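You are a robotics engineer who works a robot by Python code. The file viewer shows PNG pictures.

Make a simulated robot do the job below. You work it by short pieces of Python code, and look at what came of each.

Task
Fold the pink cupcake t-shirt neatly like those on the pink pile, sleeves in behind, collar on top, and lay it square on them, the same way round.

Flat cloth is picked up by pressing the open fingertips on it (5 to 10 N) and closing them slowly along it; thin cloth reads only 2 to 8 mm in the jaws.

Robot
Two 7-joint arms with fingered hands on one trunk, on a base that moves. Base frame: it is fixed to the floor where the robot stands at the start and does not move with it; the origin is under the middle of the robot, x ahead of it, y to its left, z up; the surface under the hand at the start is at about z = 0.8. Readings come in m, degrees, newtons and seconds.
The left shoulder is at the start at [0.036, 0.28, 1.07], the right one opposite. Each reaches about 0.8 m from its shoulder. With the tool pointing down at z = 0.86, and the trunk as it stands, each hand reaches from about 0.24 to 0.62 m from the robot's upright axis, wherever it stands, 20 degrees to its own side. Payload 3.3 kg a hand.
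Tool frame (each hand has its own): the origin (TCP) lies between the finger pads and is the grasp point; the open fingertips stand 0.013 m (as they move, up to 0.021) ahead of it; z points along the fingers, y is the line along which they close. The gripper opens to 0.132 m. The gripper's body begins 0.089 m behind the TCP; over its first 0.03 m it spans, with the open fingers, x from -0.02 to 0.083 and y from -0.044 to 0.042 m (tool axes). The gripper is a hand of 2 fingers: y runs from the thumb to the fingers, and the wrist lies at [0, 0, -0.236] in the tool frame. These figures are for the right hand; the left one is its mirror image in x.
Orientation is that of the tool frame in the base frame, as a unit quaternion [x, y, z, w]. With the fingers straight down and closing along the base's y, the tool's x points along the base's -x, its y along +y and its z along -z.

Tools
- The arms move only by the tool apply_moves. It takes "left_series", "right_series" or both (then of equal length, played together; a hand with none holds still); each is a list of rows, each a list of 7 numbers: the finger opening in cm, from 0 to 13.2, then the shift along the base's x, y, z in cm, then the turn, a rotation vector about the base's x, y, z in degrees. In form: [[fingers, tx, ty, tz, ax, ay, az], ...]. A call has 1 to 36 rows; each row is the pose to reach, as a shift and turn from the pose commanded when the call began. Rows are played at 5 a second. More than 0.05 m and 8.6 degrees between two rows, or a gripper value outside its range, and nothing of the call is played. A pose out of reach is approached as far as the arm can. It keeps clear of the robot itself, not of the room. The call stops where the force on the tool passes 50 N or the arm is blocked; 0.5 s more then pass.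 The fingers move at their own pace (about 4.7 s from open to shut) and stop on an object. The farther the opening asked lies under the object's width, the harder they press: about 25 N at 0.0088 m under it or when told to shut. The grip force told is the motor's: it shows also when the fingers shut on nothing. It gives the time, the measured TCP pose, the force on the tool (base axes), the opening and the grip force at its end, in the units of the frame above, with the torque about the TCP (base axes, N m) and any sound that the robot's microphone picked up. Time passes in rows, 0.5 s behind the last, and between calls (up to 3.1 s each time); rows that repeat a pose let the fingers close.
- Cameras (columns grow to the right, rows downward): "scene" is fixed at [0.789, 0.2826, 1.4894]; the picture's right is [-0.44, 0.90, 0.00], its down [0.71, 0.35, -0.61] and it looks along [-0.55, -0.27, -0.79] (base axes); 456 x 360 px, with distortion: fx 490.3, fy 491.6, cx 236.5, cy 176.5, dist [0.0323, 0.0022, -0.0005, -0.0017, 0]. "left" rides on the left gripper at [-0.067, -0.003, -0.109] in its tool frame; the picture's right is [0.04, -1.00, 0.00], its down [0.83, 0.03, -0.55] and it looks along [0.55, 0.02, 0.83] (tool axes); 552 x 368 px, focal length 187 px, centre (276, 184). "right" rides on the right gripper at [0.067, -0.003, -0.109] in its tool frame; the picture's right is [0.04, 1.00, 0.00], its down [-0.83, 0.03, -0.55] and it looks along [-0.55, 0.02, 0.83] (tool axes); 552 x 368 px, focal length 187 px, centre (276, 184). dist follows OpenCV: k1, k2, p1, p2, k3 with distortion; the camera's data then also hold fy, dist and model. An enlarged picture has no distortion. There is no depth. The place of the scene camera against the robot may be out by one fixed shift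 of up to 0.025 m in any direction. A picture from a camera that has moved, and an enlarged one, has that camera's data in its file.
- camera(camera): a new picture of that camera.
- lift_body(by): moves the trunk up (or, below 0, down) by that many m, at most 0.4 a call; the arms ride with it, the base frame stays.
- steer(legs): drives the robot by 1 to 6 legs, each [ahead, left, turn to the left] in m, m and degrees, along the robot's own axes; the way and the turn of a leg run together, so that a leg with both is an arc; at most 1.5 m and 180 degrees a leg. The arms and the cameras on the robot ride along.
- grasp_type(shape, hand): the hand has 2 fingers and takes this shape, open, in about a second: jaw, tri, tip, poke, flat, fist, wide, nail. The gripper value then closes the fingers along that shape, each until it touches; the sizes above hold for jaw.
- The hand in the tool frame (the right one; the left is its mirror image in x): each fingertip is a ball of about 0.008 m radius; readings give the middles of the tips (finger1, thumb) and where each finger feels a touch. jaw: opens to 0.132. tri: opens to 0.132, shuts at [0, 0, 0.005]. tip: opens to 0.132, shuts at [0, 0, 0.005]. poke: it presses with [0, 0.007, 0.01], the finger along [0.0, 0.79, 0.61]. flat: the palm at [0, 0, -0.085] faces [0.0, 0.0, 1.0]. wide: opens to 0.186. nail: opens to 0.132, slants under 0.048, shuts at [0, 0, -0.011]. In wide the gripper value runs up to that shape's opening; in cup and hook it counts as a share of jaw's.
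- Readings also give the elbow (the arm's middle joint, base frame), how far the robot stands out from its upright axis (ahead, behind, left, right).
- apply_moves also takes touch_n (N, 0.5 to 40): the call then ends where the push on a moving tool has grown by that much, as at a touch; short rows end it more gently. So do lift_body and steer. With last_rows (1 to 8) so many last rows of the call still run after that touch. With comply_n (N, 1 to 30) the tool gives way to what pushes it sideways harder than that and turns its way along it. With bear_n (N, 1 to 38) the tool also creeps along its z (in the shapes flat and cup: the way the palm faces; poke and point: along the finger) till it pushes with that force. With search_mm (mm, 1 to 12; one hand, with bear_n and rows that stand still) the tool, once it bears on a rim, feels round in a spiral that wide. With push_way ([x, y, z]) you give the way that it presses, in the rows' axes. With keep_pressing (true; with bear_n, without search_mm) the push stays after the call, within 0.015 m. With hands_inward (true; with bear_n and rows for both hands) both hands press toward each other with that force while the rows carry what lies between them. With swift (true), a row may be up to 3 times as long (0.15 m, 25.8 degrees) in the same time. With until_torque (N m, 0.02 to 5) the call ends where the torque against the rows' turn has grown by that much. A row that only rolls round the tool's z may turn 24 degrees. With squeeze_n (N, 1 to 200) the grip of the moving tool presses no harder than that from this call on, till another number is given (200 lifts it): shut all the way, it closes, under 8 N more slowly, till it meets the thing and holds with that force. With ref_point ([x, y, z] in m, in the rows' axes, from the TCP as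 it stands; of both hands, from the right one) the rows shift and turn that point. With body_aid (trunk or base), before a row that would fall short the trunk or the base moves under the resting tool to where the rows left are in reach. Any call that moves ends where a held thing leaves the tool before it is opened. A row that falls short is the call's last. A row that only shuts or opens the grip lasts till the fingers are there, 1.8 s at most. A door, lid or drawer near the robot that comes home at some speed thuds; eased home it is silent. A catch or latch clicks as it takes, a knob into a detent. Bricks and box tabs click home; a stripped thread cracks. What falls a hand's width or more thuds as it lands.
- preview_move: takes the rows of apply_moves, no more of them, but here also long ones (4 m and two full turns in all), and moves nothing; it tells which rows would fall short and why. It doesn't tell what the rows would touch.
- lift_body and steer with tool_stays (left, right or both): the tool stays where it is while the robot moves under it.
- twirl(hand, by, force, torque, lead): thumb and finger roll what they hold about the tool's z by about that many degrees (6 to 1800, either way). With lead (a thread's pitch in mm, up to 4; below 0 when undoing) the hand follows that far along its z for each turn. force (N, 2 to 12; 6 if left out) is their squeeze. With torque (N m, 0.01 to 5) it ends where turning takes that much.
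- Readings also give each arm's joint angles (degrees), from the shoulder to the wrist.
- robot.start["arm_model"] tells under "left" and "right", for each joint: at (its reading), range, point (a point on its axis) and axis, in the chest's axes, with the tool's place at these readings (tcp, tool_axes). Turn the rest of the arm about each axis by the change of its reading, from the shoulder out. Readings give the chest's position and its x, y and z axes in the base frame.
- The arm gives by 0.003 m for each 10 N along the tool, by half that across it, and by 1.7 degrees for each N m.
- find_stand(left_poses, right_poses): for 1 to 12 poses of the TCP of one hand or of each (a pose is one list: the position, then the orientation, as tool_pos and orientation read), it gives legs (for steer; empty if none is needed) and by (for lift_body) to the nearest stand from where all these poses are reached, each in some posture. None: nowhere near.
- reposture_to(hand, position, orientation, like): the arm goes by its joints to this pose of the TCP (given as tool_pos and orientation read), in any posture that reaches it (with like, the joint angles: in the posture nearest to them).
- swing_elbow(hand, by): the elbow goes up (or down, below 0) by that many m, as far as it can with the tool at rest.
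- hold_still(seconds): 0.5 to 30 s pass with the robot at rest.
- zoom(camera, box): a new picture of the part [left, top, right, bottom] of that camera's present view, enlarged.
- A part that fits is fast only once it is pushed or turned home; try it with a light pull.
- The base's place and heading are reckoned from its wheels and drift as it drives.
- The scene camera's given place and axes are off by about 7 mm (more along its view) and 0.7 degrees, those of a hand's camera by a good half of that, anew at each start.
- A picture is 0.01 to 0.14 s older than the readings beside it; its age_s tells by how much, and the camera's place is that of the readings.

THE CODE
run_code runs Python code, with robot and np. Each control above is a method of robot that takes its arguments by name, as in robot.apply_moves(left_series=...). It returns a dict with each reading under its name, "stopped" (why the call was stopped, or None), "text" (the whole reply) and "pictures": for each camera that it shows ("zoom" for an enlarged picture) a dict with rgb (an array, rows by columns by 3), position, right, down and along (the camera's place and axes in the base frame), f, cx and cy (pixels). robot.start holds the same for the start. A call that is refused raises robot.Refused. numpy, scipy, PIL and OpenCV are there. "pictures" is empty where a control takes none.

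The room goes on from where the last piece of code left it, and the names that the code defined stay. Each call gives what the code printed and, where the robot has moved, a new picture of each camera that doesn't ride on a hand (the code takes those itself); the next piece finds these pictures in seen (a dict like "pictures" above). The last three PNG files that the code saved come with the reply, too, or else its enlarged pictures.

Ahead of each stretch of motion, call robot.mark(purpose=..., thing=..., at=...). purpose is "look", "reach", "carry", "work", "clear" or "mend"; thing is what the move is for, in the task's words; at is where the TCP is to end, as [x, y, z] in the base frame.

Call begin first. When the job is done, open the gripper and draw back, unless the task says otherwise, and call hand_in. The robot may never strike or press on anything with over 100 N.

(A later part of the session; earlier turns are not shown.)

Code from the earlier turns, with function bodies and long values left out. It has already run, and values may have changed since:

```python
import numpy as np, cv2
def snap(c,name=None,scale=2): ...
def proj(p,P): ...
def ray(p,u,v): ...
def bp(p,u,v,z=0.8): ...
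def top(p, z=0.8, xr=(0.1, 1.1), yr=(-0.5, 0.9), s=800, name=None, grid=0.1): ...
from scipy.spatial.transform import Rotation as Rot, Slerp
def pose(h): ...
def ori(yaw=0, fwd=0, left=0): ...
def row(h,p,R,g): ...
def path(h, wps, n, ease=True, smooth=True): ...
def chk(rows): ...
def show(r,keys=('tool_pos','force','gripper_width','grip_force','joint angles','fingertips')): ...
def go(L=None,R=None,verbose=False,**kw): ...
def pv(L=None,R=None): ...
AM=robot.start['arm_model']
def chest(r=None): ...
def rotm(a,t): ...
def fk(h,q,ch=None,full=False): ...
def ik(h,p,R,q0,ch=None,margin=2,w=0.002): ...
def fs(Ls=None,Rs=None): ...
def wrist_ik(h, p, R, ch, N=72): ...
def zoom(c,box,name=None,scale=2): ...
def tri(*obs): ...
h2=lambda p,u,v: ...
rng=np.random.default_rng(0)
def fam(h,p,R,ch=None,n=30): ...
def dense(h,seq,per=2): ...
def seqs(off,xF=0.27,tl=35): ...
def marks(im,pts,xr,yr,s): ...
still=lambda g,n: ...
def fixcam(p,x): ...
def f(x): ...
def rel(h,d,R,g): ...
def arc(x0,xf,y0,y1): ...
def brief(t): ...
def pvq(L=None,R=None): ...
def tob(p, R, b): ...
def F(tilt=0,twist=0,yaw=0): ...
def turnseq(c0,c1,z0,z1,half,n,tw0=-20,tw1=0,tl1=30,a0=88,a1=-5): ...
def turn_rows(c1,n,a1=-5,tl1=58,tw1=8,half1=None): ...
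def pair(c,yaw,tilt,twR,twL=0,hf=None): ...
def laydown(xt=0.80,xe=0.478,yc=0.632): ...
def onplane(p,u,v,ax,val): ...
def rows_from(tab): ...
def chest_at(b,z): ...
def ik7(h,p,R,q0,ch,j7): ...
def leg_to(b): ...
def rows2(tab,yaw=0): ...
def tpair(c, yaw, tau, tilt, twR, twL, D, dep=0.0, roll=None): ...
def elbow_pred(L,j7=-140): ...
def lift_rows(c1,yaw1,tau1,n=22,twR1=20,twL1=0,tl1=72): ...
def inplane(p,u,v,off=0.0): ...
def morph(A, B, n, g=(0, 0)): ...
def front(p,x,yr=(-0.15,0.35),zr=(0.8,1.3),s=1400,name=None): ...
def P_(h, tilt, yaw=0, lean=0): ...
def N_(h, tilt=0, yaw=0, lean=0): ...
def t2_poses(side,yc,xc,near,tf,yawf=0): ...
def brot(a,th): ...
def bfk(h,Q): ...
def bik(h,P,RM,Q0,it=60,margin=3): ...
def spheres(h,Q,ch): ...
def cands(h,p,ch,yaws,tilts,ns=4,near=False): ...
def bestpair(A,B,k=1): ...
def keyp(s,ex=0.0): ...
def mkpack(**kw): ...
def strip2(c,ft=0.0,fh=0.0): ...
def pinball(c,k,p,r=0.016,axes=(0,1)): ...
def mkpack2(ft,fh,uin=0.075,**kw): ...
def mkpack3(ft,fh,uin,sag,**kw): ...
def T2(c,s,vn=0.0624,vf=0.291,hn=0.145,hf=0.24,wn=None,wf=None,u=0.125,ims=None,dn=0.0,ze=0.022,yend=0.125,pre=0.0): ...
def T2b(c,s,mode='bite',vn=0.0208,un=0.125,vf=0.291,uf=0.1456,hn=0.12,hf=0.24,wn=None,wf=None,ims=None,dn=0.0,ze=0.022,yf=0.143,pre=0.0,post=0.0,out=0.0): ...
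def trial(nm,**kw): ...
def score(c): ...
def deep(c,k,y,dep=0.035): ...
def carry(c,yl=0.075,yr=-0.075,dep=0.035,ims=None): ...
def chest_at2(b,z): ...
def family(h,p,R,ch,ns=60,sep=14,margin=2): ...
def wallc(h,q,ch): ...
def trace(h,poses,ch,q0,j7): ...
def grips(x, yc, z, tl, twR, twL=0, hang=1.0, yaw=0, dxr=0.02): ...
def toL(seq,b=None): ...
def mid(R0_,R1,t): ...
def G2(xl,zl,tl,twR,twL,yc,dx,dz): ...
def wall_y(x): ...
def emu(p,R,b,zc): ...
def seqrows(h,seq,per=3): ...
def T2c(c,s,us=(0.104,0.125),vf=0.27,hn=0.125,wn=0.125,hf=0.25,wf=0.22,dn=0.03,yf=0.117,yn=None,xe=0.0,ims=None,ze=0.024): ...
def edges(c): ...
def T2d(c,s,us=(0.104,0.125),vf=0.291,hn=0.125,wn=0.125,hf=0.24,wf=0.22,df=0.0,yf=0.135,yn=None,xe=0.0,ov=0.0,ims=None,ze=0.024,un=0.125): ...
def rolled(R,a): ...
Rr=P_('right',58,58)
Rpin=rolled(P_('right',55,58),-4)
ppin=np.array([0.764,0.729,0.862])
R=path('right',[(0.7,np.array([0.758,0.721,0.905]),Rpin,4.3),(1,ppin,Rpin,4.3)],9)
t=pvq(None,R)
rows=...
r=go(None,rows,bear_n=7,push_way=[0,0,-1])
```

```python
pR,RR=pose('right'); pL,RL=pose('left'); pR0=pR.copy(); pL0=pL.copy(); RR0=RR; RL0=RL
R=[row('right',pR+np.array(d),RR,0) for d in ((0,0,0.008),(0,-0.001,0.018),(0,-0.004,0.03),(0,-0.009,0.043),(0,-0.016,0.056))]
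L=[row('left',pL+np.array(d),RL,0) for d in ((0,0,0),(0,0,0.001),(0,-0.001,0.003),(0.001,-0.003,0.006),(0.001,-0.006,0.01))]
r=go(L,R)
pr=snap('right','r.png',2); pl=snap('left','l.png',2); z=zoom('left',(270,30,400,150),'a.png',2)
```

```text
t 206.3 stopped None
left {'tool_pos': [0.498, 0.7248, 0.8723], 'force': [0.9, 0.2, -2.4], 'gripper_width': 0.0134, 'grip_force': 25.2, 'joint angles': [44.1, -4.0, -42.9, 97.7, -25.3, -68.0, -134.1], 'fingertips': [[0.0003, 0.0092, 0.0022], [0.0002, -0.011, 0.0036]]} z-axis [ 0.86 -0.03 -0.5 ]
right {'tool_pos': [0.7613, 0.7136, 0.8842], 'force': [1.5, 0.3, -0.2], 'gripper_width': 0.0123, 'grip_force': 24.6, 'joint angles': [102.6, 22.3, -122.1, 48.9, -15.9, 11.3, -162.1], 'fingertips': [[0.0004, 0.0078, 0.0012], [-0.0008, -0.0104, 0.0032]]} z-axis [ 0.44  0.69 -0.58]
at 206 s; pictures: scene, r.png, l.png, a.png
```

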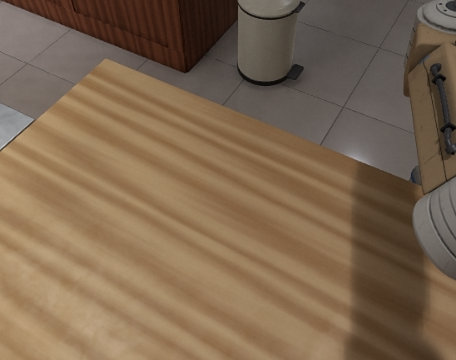

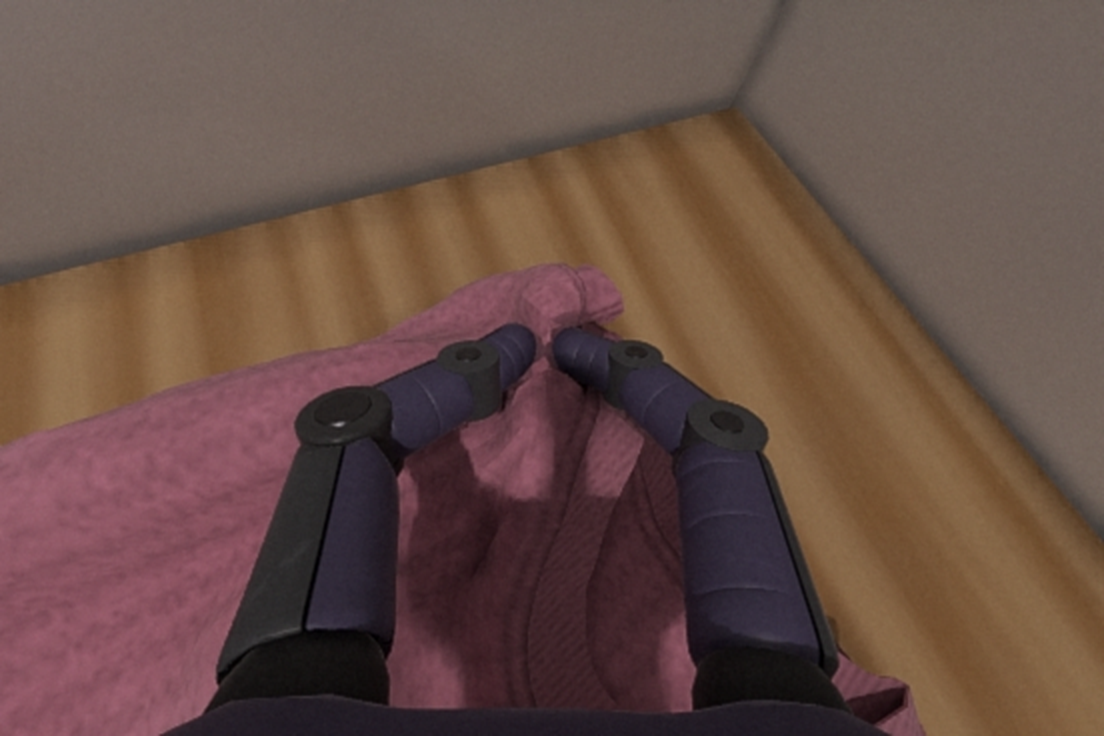

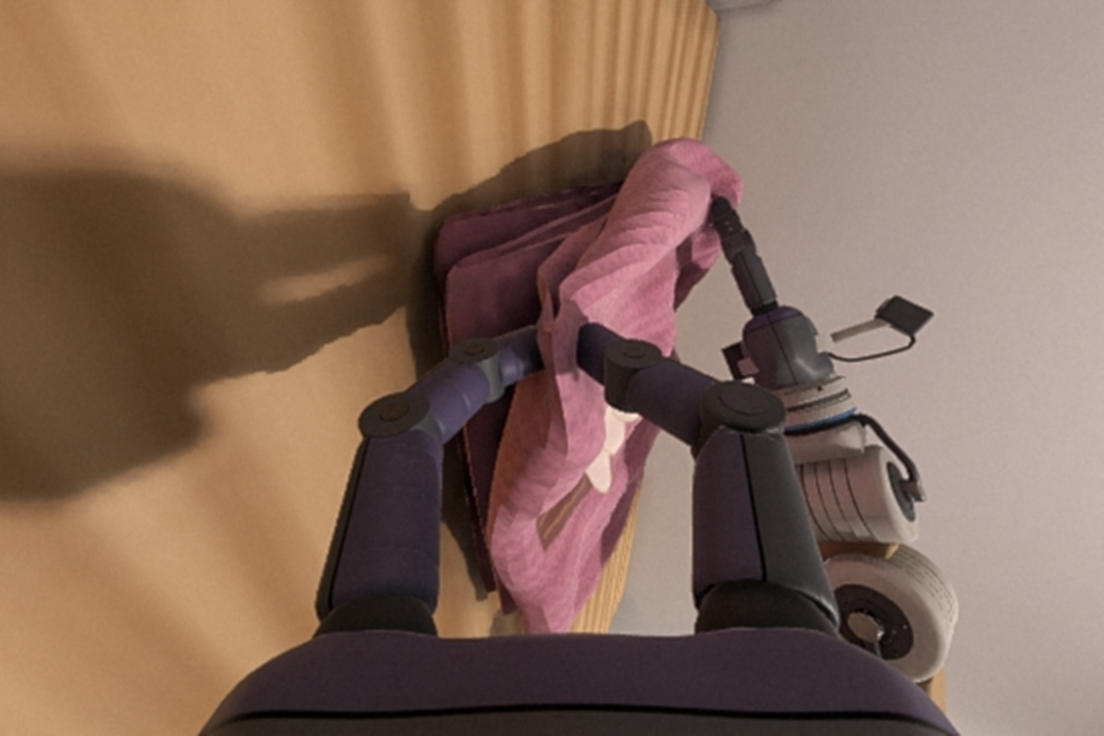

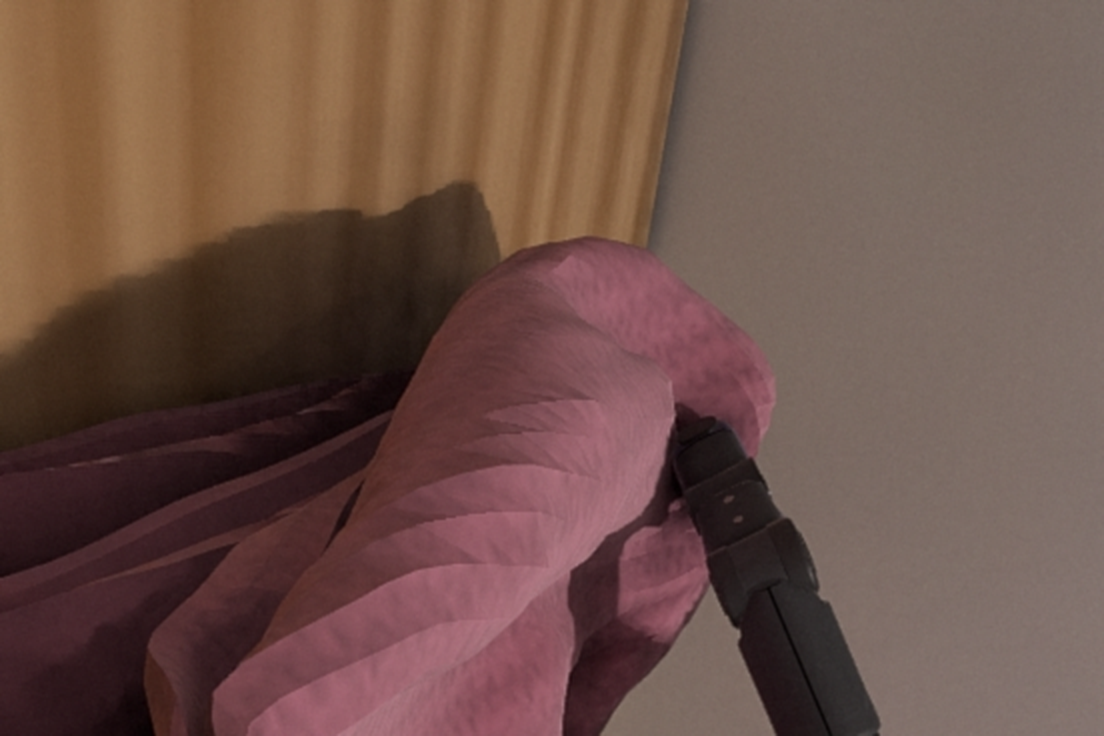

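```python
A0=np.array([0.497,0.734,0.861]); B0=np.array([0.762,0.731,0.85]); GAP=np.linalg.norm((B0-A0))
def t2pose(t,A0,B0,A1,B1,RA0,RA1,RB0,RB1,gap,ov=0,lift=0):
    A=A0+(A1-A0)*t; B=B0+(B1-B0)*t; B=B+[ov*np.sin(np.pi*t),0,lift*np.sin(np.pi*t)]
    A[0]=B[0]-np.sqrt(gap**2-(B[1]-A[1])**2-(B[2]-A[2])**2)
    return (A,mid(RA0,RA1,t)),(B,mid(RB0,RB1,t))
A1=A0+[0,-0.13,0.13]; B1=B0+[0.004,-0.22,0.24]
RA1=F(66,-1,-18); RB1=P_('right',64,52)
def t2rows(ts,near='left',**kw):
    far='right' if near=='left' else 'left'; N_r=[];F_r=[]
    for t in ts:
        a,b=t2pose(t,**kw); N_r.append(row(near,*a,0)); F_r.append(row(far,*b,0))
    return (N_r,F_r) if near=='left' else (F_r,N_r)
KW=dict(A0=A0,B0=B0,A1=A1,B1=B1,RA0=RL0,RA1=RA1,RB0=RR0,RB1=RB1,gap=GAP)
L,R=t2rows(np.linspace(0.2,1,14),**KW); print(chk(L),chk(R),pvq(L,R)); print(elbow_pred(L,-134).round(3)[::3])
L,R=t2rows(np.linspace(0.2,0.5,6),**KW)
r=go(L,R); print(r['left_elbow'])
pr=snap('right','r.png',2); pl=snap('left','l.png',2)
```

```text
(np.float64(2.23), np.float64(3.75)) (np.float64(3.0), np.float64(2.71)) every row is in reach
[[0.088 0.824 0.868]
 [0.1   0.808 0.876]
 [0.115 0.793 0.889]
 [0.13  0.781 0.906]
 [0.145 0.773 0.929]]
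t 208.8 stopped None
left {'tool_pos': [0.5069, 0.671, 0.9266], 'force': [0.5, -0.2, -2.0], 'gripper_width': 0.0134, 'grip_force': 24.4, 'joint angles': [47.1, -12.6, -36.0, 95.9, -39.6, -67.4, -131.4], 'fingertips': [[0.0003, 0.0092, 0.0022], [0.0002, -0.011, 0.0036]]} z-axis [ 0.88 -0.16 -0.45]
right {'tool_pos': [0.7635, 0.6205, 0.9693], 'force': [2.0, 0.2, -0.2], 'gripper_width': 0.0123, 'grip_force': 24.5, 'joint angles': [116.7, 43.2, -121.1, 74.3, -20.2, 4.8, -161.9], 'fingertips': [[0.0004, 0.0078, 0.0012], [-0.0008, -0.0104, 0.0032]]} z-axis [ 0.49  0.71 -0.51]
[0.108, 0.804, 0.886]
at 209 s; pictures: scene, r.png, l.png
```

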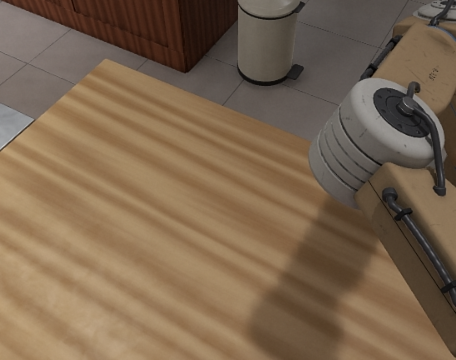

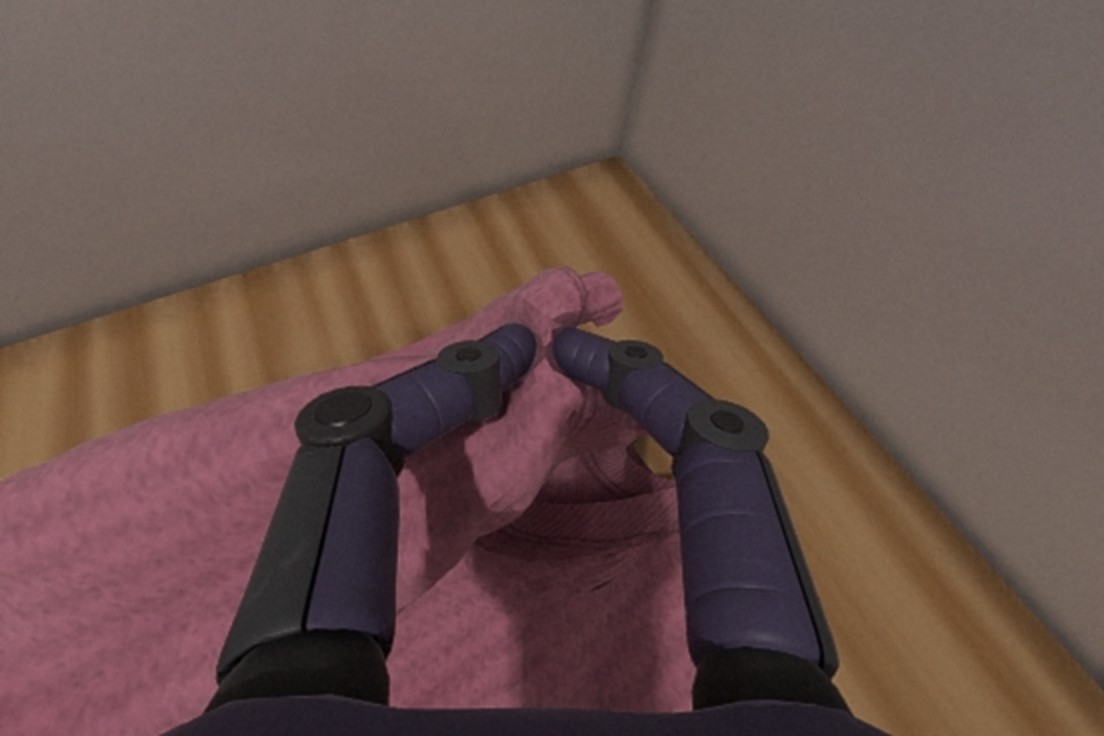

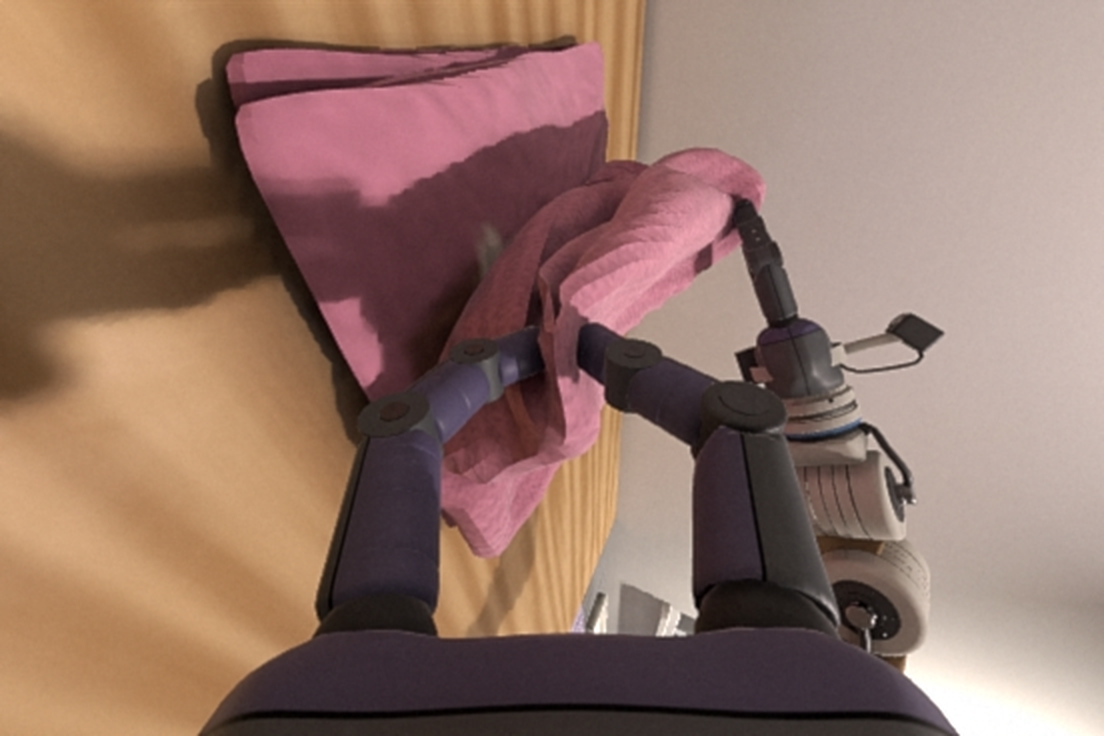

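```python
z=zoom('left',(240,55,400,175),'a.png',2); z2=zoom('right',(230,120,360,260),'b.png',2)
print('pile FL',onplane(pl,598,44,2,0.829),'NL',onplane(pl,238,108,2,0.827),'edge',onplane(pl,420,84,2,0.83))
```

```text
pile FL [0.805 0.736 0.829] NL [0.505 0.745 0.827] edge [0.584 0.74  0.83 ]
at 209 s; pictures: a.png, b.png
```

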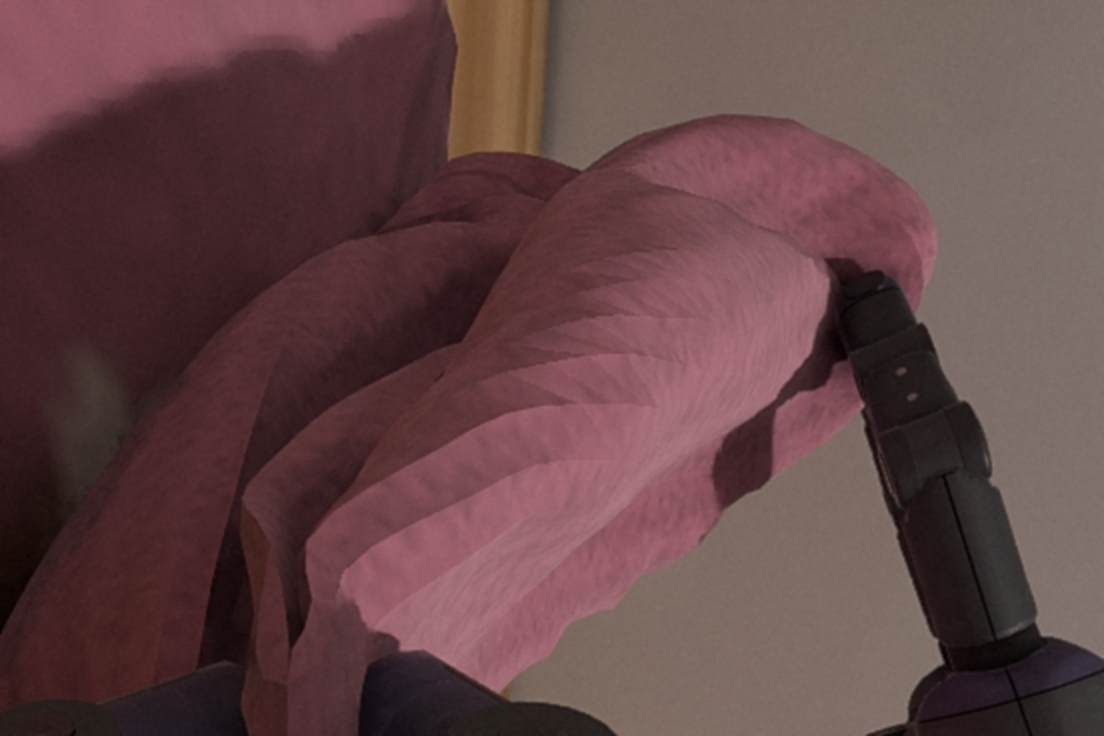

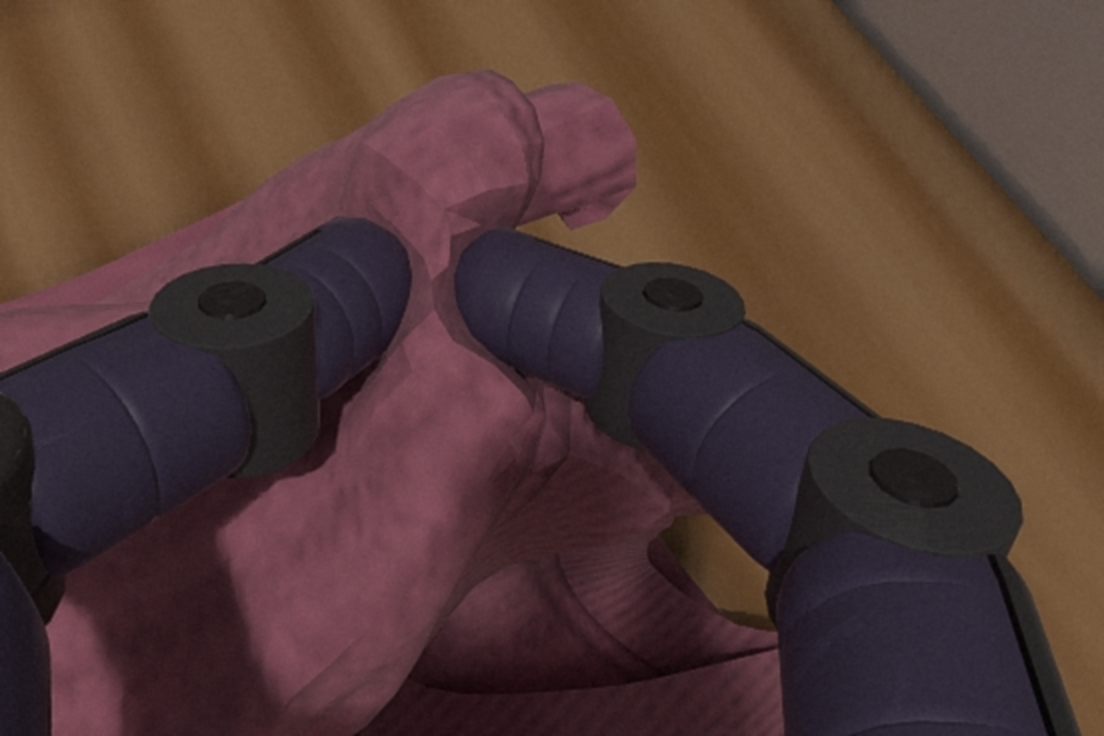

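```python
pA,RA=pose('left'); pB,RB=pose('right'); print(np.linalg.norm(pB-pA),GAP)
Ae=np.array([0.513,0.733,0.861]); Be=np.array([0.778,0.708,0.848]); Rlay=P_('right',56,57)
n=9
L=path('left',[(0.5,(pA+Ae)/2+[0.004,0,0],mid(RA,RL0,0.5),0),(1,Ae,RL0,0)],n)
R=path('right',[(0.5,(pB+Be)/2+[0.006,0,0],mid(RB,Rlay,0.5),0),(1,Be,Rlay,0)],n)
for g,dz in ((1.6,0),(2.1,0),(2.6,0),(3.1,0.001),(3.6,0.003),(4.0,0.008),(4.2,0.018),(4.2,0.032),(4.2,0.042)):
    R.append(row('right',Be+[-dz*0.15,dz*0.2,dz],Rlay,g)); L.append(L[n-1])
t=pvq(L,R); print(chk(L),chk(R),t)
if 'short' not in t:
    robot.mark(purpose='mend',thing='left sleeve fold of the pink cupcake t-shirt',at=[0.778,0.708,0.848])
    r=go(L,R); print(r['left_elbow'])
    pr=snap('right','r.png',2); pl=snap('left','l.png',2); im=top(pr,0.856,(0.6,0.88),(0.58,0.86),2600,'a.png',0.02)
```

```text
0.2649850939203939 0.26524516960728994
(np.float64(1.23), np.float64(1.25)) (np.float64(2.04), np.float64(0.55)) every row is in reach
t 213.5 stopped None
left {'tool_pos': [0.5122, 0.7326, 0.8607], 'force': [-0.2, -0.6, -1.6], 'gripper_width': 0.0134, 'grip_force': 25.6, 'joint angles': [47.2, -2.0, -45.8, 92.8, -24.8, -62.5, -131.0], 'fingertips': [[0.0003, 0.0092, 0.0022], [0.0002, -0.011, 0.0036]]} z-axis [ 0.87 -0.03 -0.5 ]
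right {'tool_pos': [0.7721, 0.7166, 0.8902], 'force': [2.4, -0.1, 0.3], 'gripper_width': 0.0406, 'grip_force': 0.1, 'joint angles': [101.2, 21.1, -120.1, 44.9, -16.1, 11.7, -159.3], 'fingertips': [[0.0, 0.0291, 0.0061], [0.001, -0.0291, 0.0045]]} z-axis [ 0.46  0.7  -0.55]
[0.085, 0.848, 0.877]
at 214 s; pictures: scene, r.png, l.png, a.png
```

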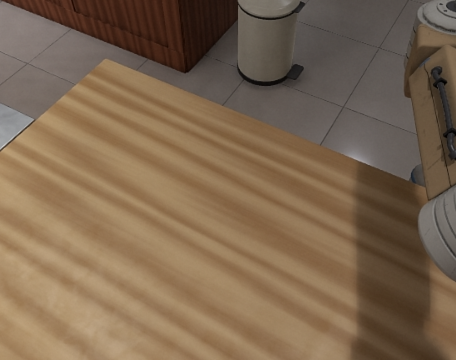

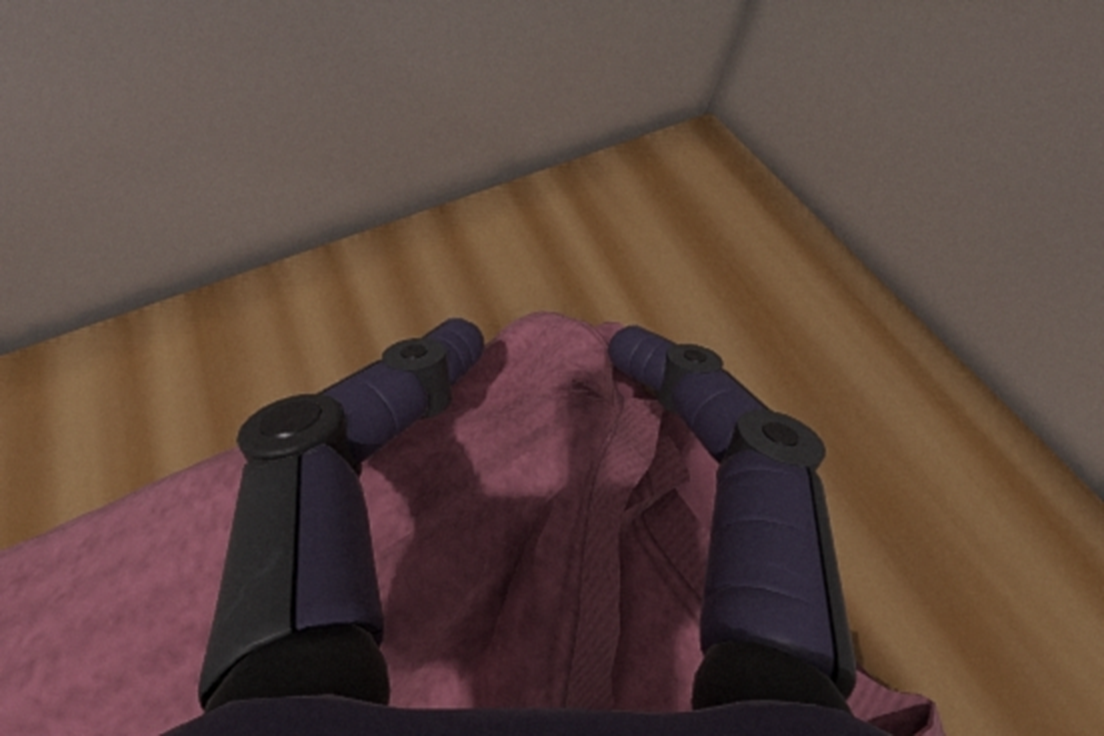

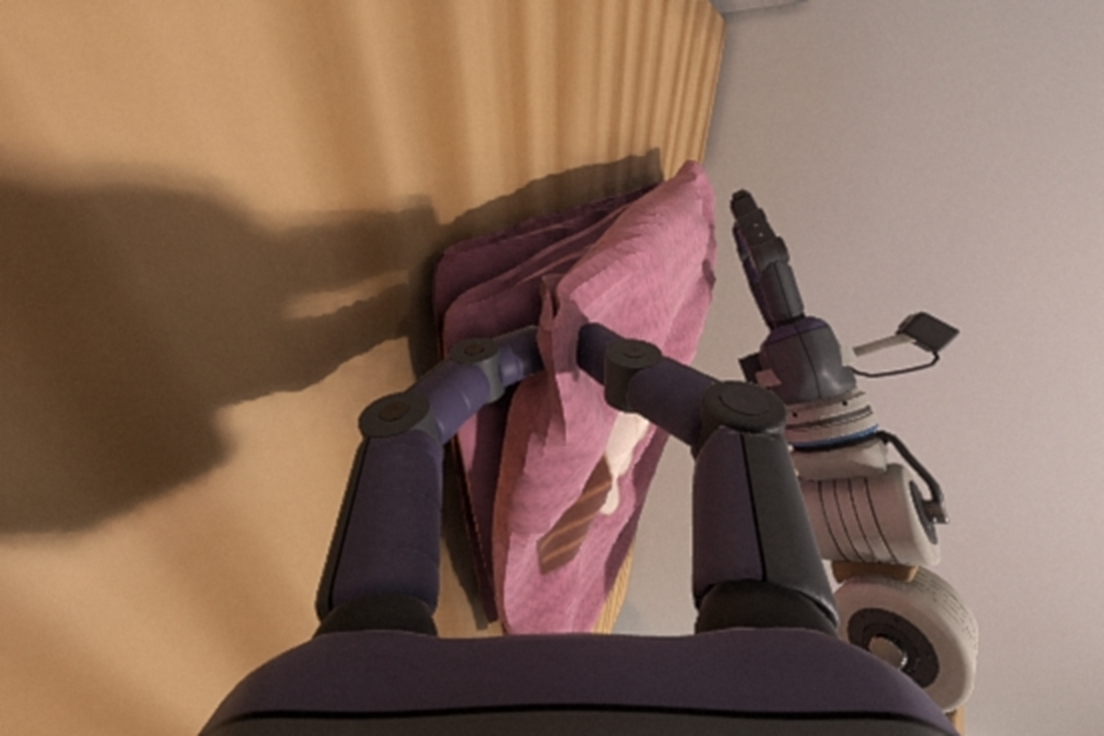

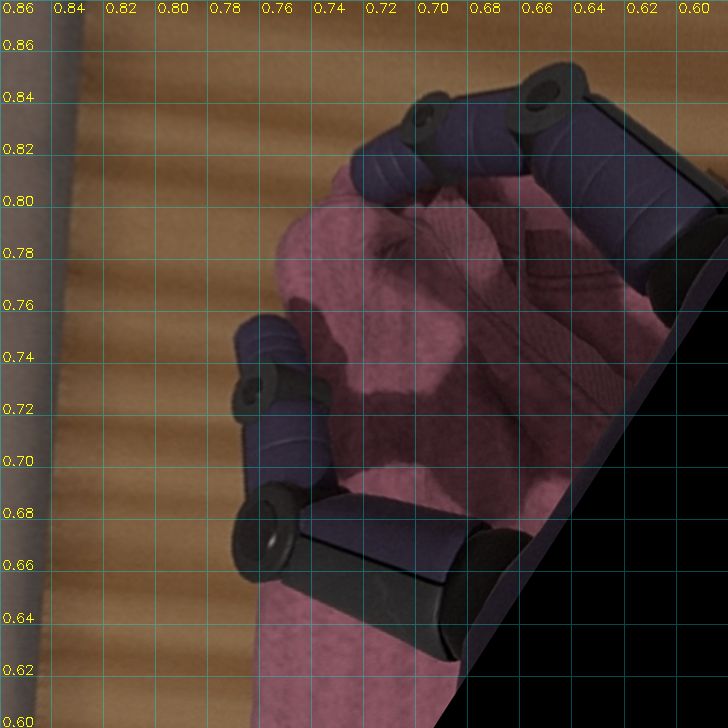

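```python
print('shoulder corner',tri(h2(pl,697,161),h2(pr,535,314)))
print('edge by right cam',[onplane(pr,u,v,2,z) for u,v in ((5,550),(120,502),(235,452)) for z in (0.85,0.865)])
print('edge by left cam',[onplane(pl,u,v,2,z) for u,v in ((570,272),(620,218),(660,188)) for z in (0.85,0.86)])
print('pile',onplane(pl,447,308,2,0.827),onplane(pl,540,250,2,0.829))
z=zoom('left',(260,65,380,165),'a.png',2); z2=zoom('right',(225,135,375,285),'b.png',2)
```

```text
shoulder corner (array([0.7889, 0.7581, 0.8429]), array([0.0004, 0.0004]))
edge by right cam [array([0.574, 0.768, 0.85 ]), array([0.59 , 0.759, 0.865]), array([0.61 , 0.764, 0.85 ]), array([0.623, 0.756, 0.865]), array([0.651, 0.761, 0.85 ]), array([0.659, 0.753, 0.865])]
edge by left cam [array([0.546, 0.749, 0.85 ]), array([0.527, 0.757, 0.86 ]), array([0.597, 0.757, 0.85 ]), array([0.571, 0.764, 0.86 ]), array([0.66 , 0.759, 0.85 ]), array([0.624, 0.766, 0.86 ])]
pile [0.501 0.749 0.827] [0.558 0.751 0.829]
at 214 s; pictures: a.png, b.png
```

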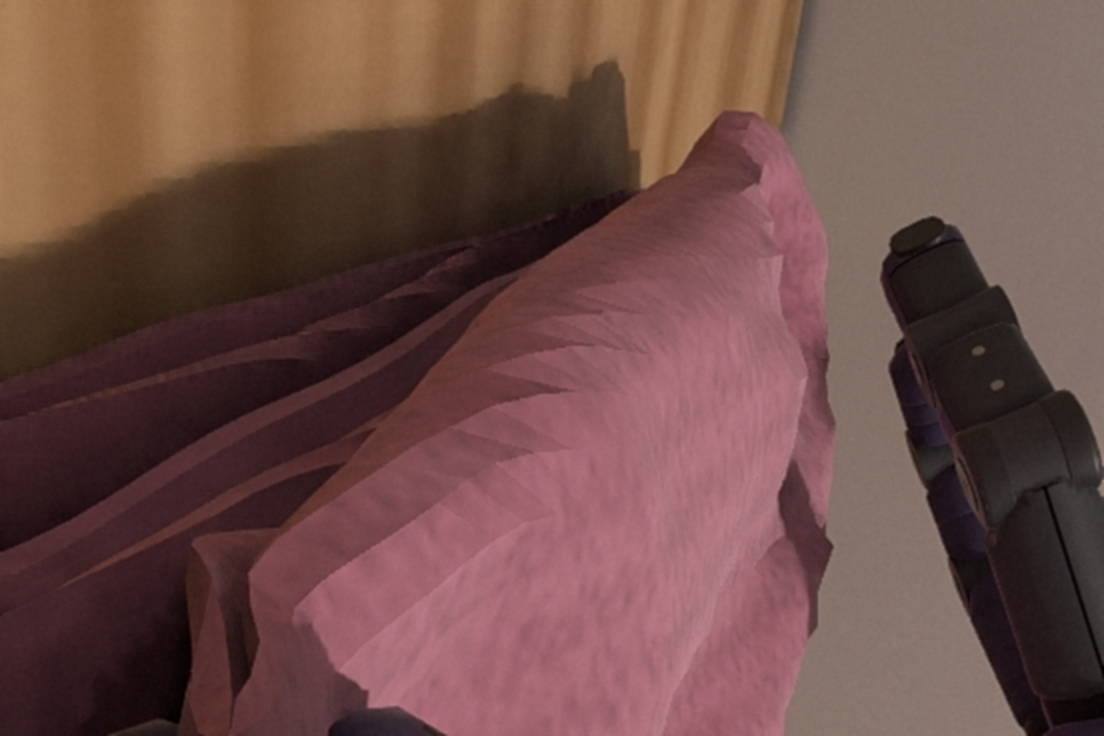

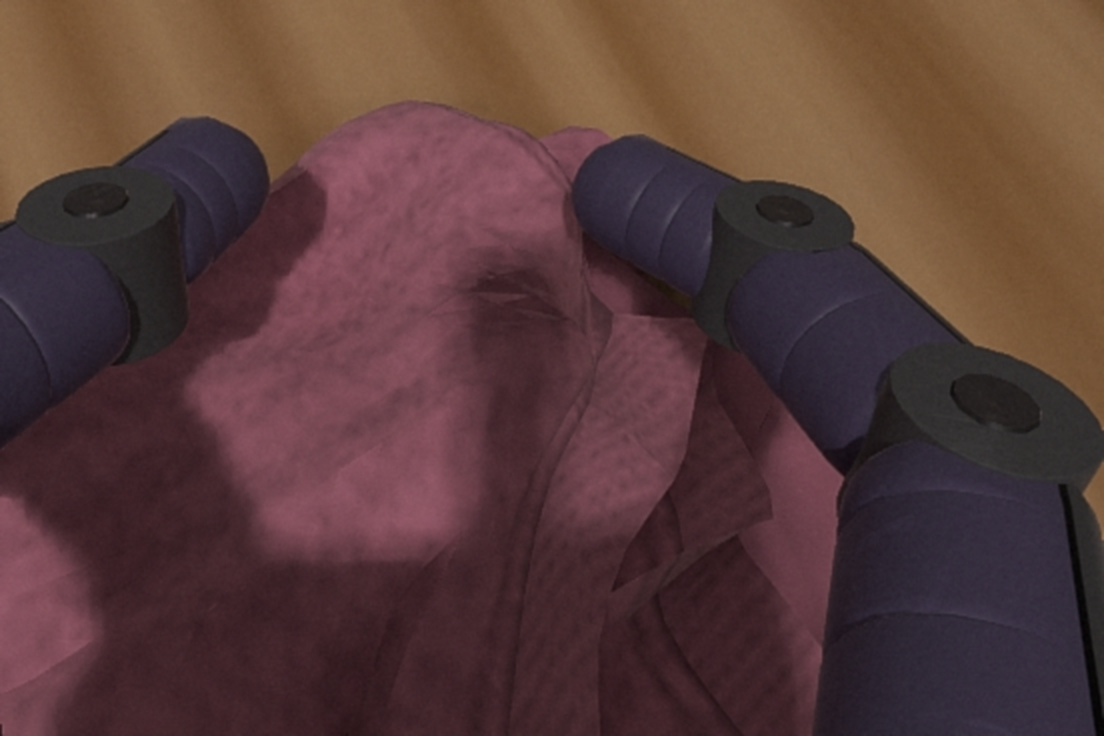

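```python
def feas(h,p,Rs,ch,ns=10,margin=3):
    lo,hi=np.array(AM[h]['range']).T
    RM=np.array([ch[1].T@R.as_matrix() for R in Rs]).repeat(ns,0); P=np.tile(ch[1].T@(np.array(p)-ch[0]),(len(RM),1))
    Q,e,er,_=bik(h,P,RM,lo+(hi-lo)*rng.random((len(RM),7)),it=50,margin=margin)
    return ((e<0.001)&(er<0.6)).reshape(-1,ns).any(1)
yaws=(0,-15,-30,-45)
for b in ((0.0104,0.5012,32.8),(0.02,0.50,26),(0.03,0.49,20),(0.03,0.46,22),(0.04,0.50,15)):
    ch=chest_at2(b,1.075); print(b)
    print('  L corner',[y for y,o in zip(yaws,feas('left',(0.48,0.495,0.85),[F(60,0,y) for y in yaws],ch)) if o],
          'L inboard',[y for y,o in zip(yaws,feas('left',(0.485,0.53,0.85),[F(60,0,y) for y in yaws],ch)) if o],
          'L lift',[y for y,o in zip(yaws,feas('left',(0.555,0.62,0.98),[F(64,0,y) for y in yaws],ch)) if o])
    O=[(t,y) for t in (40,55,68) for y in (45,60,75)]
    print('  R far',[o for o,k in zip(O,feas('right',(0.755,0.497,0.848),[P_('right',*o) for o in O],ch)) if k])
    O=[(t,y) for t in (60,70,80) for y in (35,50,62)]
    print('  R lift',[o for o,k in zip(O,feas('right',(0.775,0.69,1.09),[P_('right',*o) for o in O],ch)) if k])
```

```text
(0.0104, 0.5012, 32.8)
  L corner [-15, -30, -45] L inboard [-15, -30, -45] L lift [0, -15, -30, -45]
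  R far [(40, 45), (40, 60), (40, 75), (55, 45), (55, 60), (55, 75), (68, 45), (68, 60), (68, 75)]
  R lift [(60, 35), (60, 50), (60, 62), (70, 35), (70, 50), (70, 62), (80, 35), (80, 50), (80, 62)]
(0.02, 0.5, 26)
  L corner [-15, -30, -45] L inboard [0, -15, -30, -45] L lift [0, -15, -30, -45]
  R far [(40, 45), (40, 60), (40, 75), (55, 45), (55, 60), (55, 75), (68, 45), (68, 60), (68, 75)]
  R lift [(60, 35), (60, 50), (70, 35), (70, 50), (70, 62), (80, 35), (80, 50), (80, 62)]
(0.03, 0.49, 20)
  L corner [0, -15, -30, -45] L inboard [0, -15, -30, -45] L lift [0, -15, -45]
  R far [(40, 45), (40, 60), (55, 45), (55, 60), (55, 75), (68, 45), (68, 60), (68, 75)]
  R lift [(70, 35), (70, 50), (80, 35), (80, 50)]
(0.03, 0.46, 22)
  L corner [0, -15, -30, -45] L inboard [0, -15, -30, -45] L lift [0, -15, -30, -45]
  R far [(40, 45), (40, 60), (55, 45), (55, 60), (55, 75), (68, 45), (68, 60), (68, 75)]
  R lift [(70, 35), (80, 35), (80, 50)]
(0.04, 0.5, 15)
  L corner [0, -15, -30] L inboard [0, -15, -30, -45] L lift [0, -15, -30, -45]
  R far [(40, 45), (40, 60), (55, 45), (55, 60), (68, 45), (68, 60)]
  R lift [(70, 35), (80, 35), (80, 50)]
at 214 s; pictures: none, as the robot has not moved
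```

```python
pA,RA=pose('left'); pB,RB=pose('right')
def leftover(yw,tl,pend):
    L=[row('left',pA+[0,0,0.001],RA,g) for g in (1.8,2.4,2.9)]
    for d,dy,dz in ((0.008,0.001,0.001),(0.022,0.005,0.001),(0.038,0.014,0.002),(0.054,0.03,0.005),(0.066,0.052,0.01)): L.append(row('left',pA+[-d,-dy,dz],RA,3.3))
    p1=pA+[-0.066,-0.052,0.01]
    for t in np.linspace(0,1,9)[1:]:
        s=np.sin(t*np.pi/2); L.append(row('left',p1+(np.array(pend)-p1)*s,mid(RA,F(tl,0,yw),s),3.3+0.5*s))
    return L
Rview=P_('right',45,62)
for yw in (-15,-25,-32):
    L=leftover(yw,60,(0.425,0.517,0.872))
    R=path('right',[(0.4,np.array([0.735,0.64,0.985]),mid(RB,Rview,0.4),4.2),(1,np.array([0.70,0.50,1.01]),Rview,4.2)],len(L))
    L2=L+[row('left',p,F(60,0,yw),3.6) for p in ((0.45,0.505,0.858),(0.48,0.492,0.85),(0.49,0.53,0.89),(0.51,0.57,0.93),(0.555,0.62,0.98))]
    print(yw,chk(L),chk(R),pvq(L,R),'|',robot.preview_move(left_series=[[float(x) for x in q] for q in L2])['text'][:260])
print(elbow_pred(L,-130).round(3))
```

```text
-15 (np.float64(3.22), np.float64(2.59)) (np.float64(2.14), np.float64(0.95)) every row is in reach | left hand would fall short: row 17, 18, 19 (row 17: the arm would meet the robot's body; short by 0.018 m and 0.0 degrees; another posture of the arm reaches the last pose; with body_aid the robot looks for a place from which the rows are in reach)
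left finger
-25 (np.float64(3.22), np.float64(4.54)) (np.float64(2.14), np.float64(0.95)) every row is in reach | every row is in reach
left fingertips at the last pose, as now bent (base frame): [[0.552, 0.621, 0.971], [0.562, 0.617, 0.988]]
-32 (np.float64(3.22), np.float64(5.9)) (np.float64(2.14), np.float64(0.95)) every row is in reach | every row is in reach
left fingertips at the last pose, as now bent (base frame): [[0.553, 0.622, 0.971], [0.562, 0.616, 0.988]]
[[0.088 0.849 0.879]
 [0.088 0.849 0.879]
 [0.088 0.849 0.879]
 [0.083 0.849 0.874]
 [0.075 0.848 0.866]
 [0.067 0.845 0.858]
 [0.063 0.841 0.853]
 [0.066 0.839 0.855]
 [0.066 0.819 0.849]
 [0.068 0.8   0.846]
 [0.071 0.785 0.845]
 [0.074 0.773 0.847]
 [0.079 0.765 0.85 ]
 [0.082 0.759 0.853]
 [0.085 0.757 0.855]
 [0.085 0.756 0.856]]
at 214 s; pictures: scene
```

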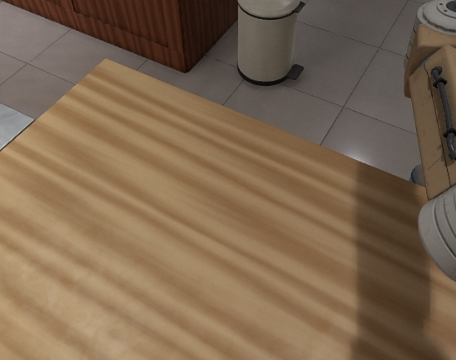

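```python
R=path('right',[(0.4,np.array([0.735,0.64,0.985]),mid(RB,Rview,0.4),4.2),(1,np.array([0.70,0.47,1.01]),Rview,4.2)],11)
t=pvq(None,R); print(chk(R),t)
if 'short' not in t:
    robot.mark(purpose='mend',thing='right sleeve fold of the pink cupcake t-shirt',at=[0.70,0.47,1.01])
    go(None,R); pr=snap('right','r.png',2); prC=pr; im=top(pr,0.855,(0.42,0.88),(0.40,0.84),1700,'a.png',0.05)
```

```text
(np.float64(3.12), np.float64(1.38)) every row is in reach
t 216.3 stopped None
left {'tool_pos': [0.5124, 0.7325, 0.8606], 'force': [-0.2, -0.3, -2.2], 'gripper_width': 0.0134, 'grip_force': 24.5, 'joint angles': [47.1, -2.0, -45.6, 92.7, -25.0, -62.3, -131.0], 'fingertips': [[0.0003, 0.0092, 0.0022], [0.0002, -0.011, 0.0036]]} z-axis [ 0.87 -0.03 -0.5 ]
right {'tool_pos': [0.6992, 0.4697, 1.0097], 'force': [1.7, -0.4, 0.3], 'gripper_width': 0.0406, 'grip_force': 0.0, 'joint angles': [142.0, 59.2, -127.7, 84.9, -49.0, 24.3, -172.7], 'fingertips': [[0.0, 0.0291, 0.0061], [0.001, -0.0291, 0.0045]]} z-axis [ 0.32  0.63 -0.71]
at 216 s; pictures: scene, r.png, a.png
```

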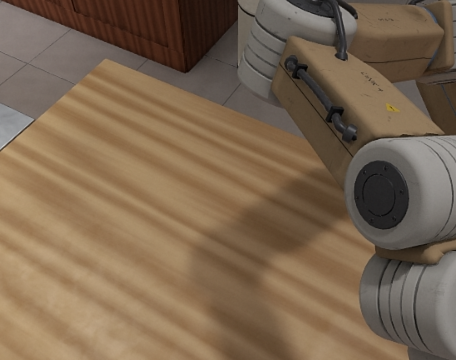

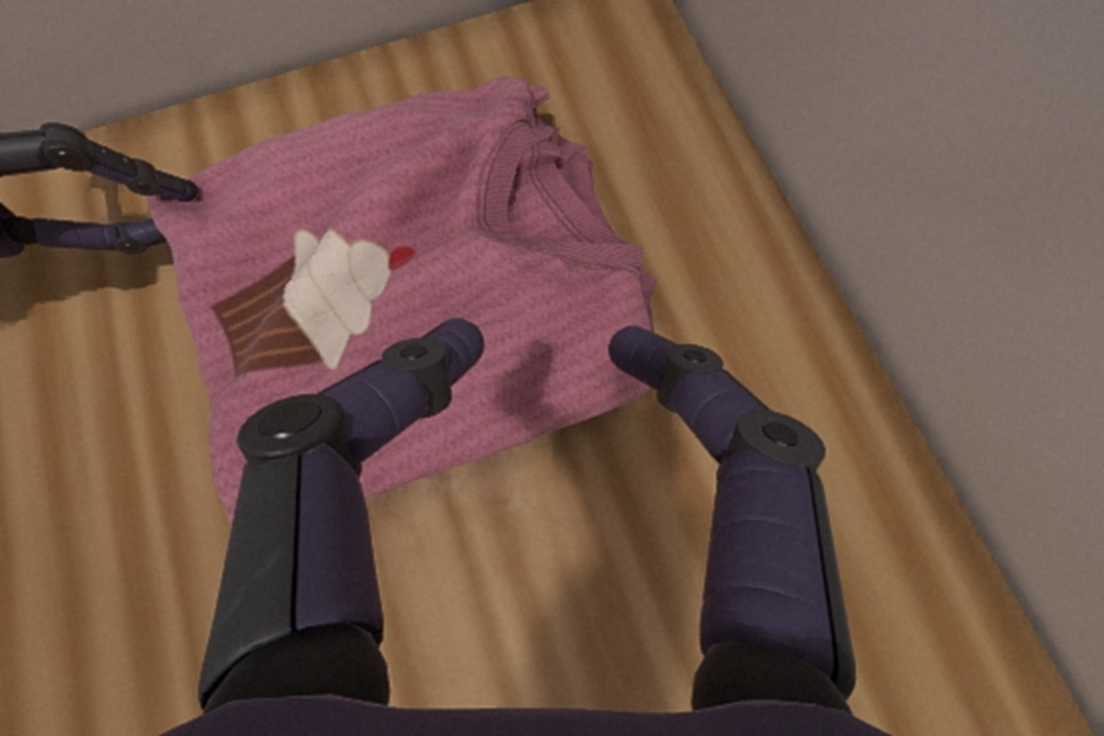

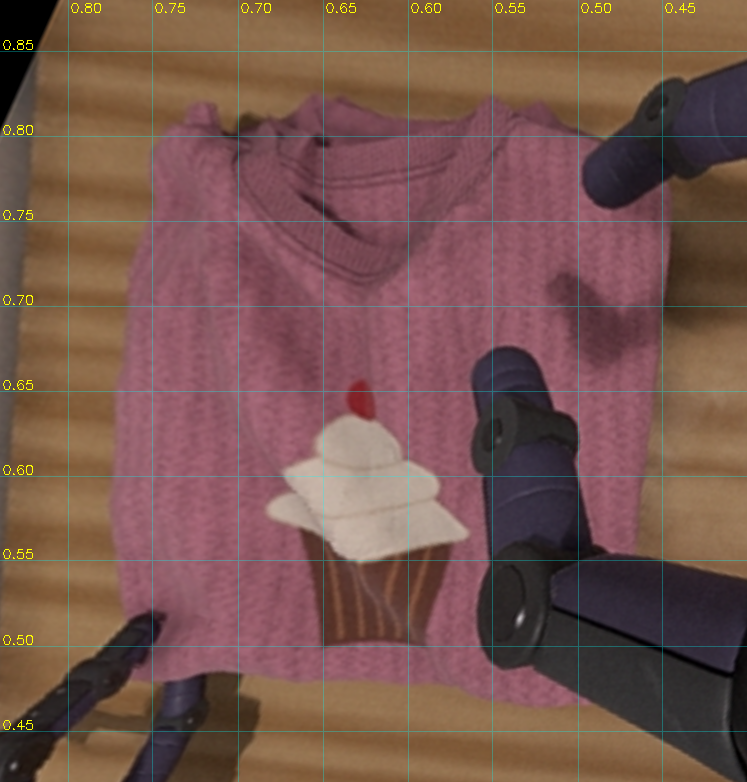

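```python
pA,RA=pose('left')
L=leftover(-27,60,(0.425,0.528,0.868))
t=pvq(L,None); print(chk(L),t)
if 'short' not in t:
    robot.mark(purpose='mend',thing='right sleeve fold of the pink cupcake t-shirt',at=[0.425,0.528,0.868])
    r=go(L,None); print(r['left_elbow'])
    pl=snap('left','l.png',2); pr=snap('right','r.png',2); im=top(pr,0.855,(0.42,0.88),(0.40,0.84),1700,'a.png',0.05)
```

```text
(np.float64(3.0), np.float64(4.93)) every row is in reach
t 221.0 stopped None
left {'tool_pos': [0.4247, 0.5286, 0.8681], 'force': [0.5, -0.1, -1.5], 'gripper_width': 0.0367, 'grip_force': 0.0, 'joint angles': [45.9, -11.0, -57.1, 103.0, -46.9, -62.6, -113.9], 'fingertips': [[0.0004, 0.0269, 0.0047], [-0.0004, -0.0271, 0.0054]]} z-axis [ 0.77 -0.39 -0.5 ]
right {'tool_pos': [0.6994, 0.4696, 1.0102], 'force': [2.0, -0.1, 0.5], 'gripper_width': 0.0406, 'grip_force': 0.0, 'joint angles': [142.2, 58.9, -127.7, 84.8, -49.2, 24.3, -172.8], 'fingertips': [[0.0, 0.0291, 0.0061], [0.001, -0.0291, 0.0045]]} z-axis [ 0.33  0.62 -0.71]
[0.1, 0.8, 0.875]
at 221 s; pictures: scene, l.png, r.png, a.png
```

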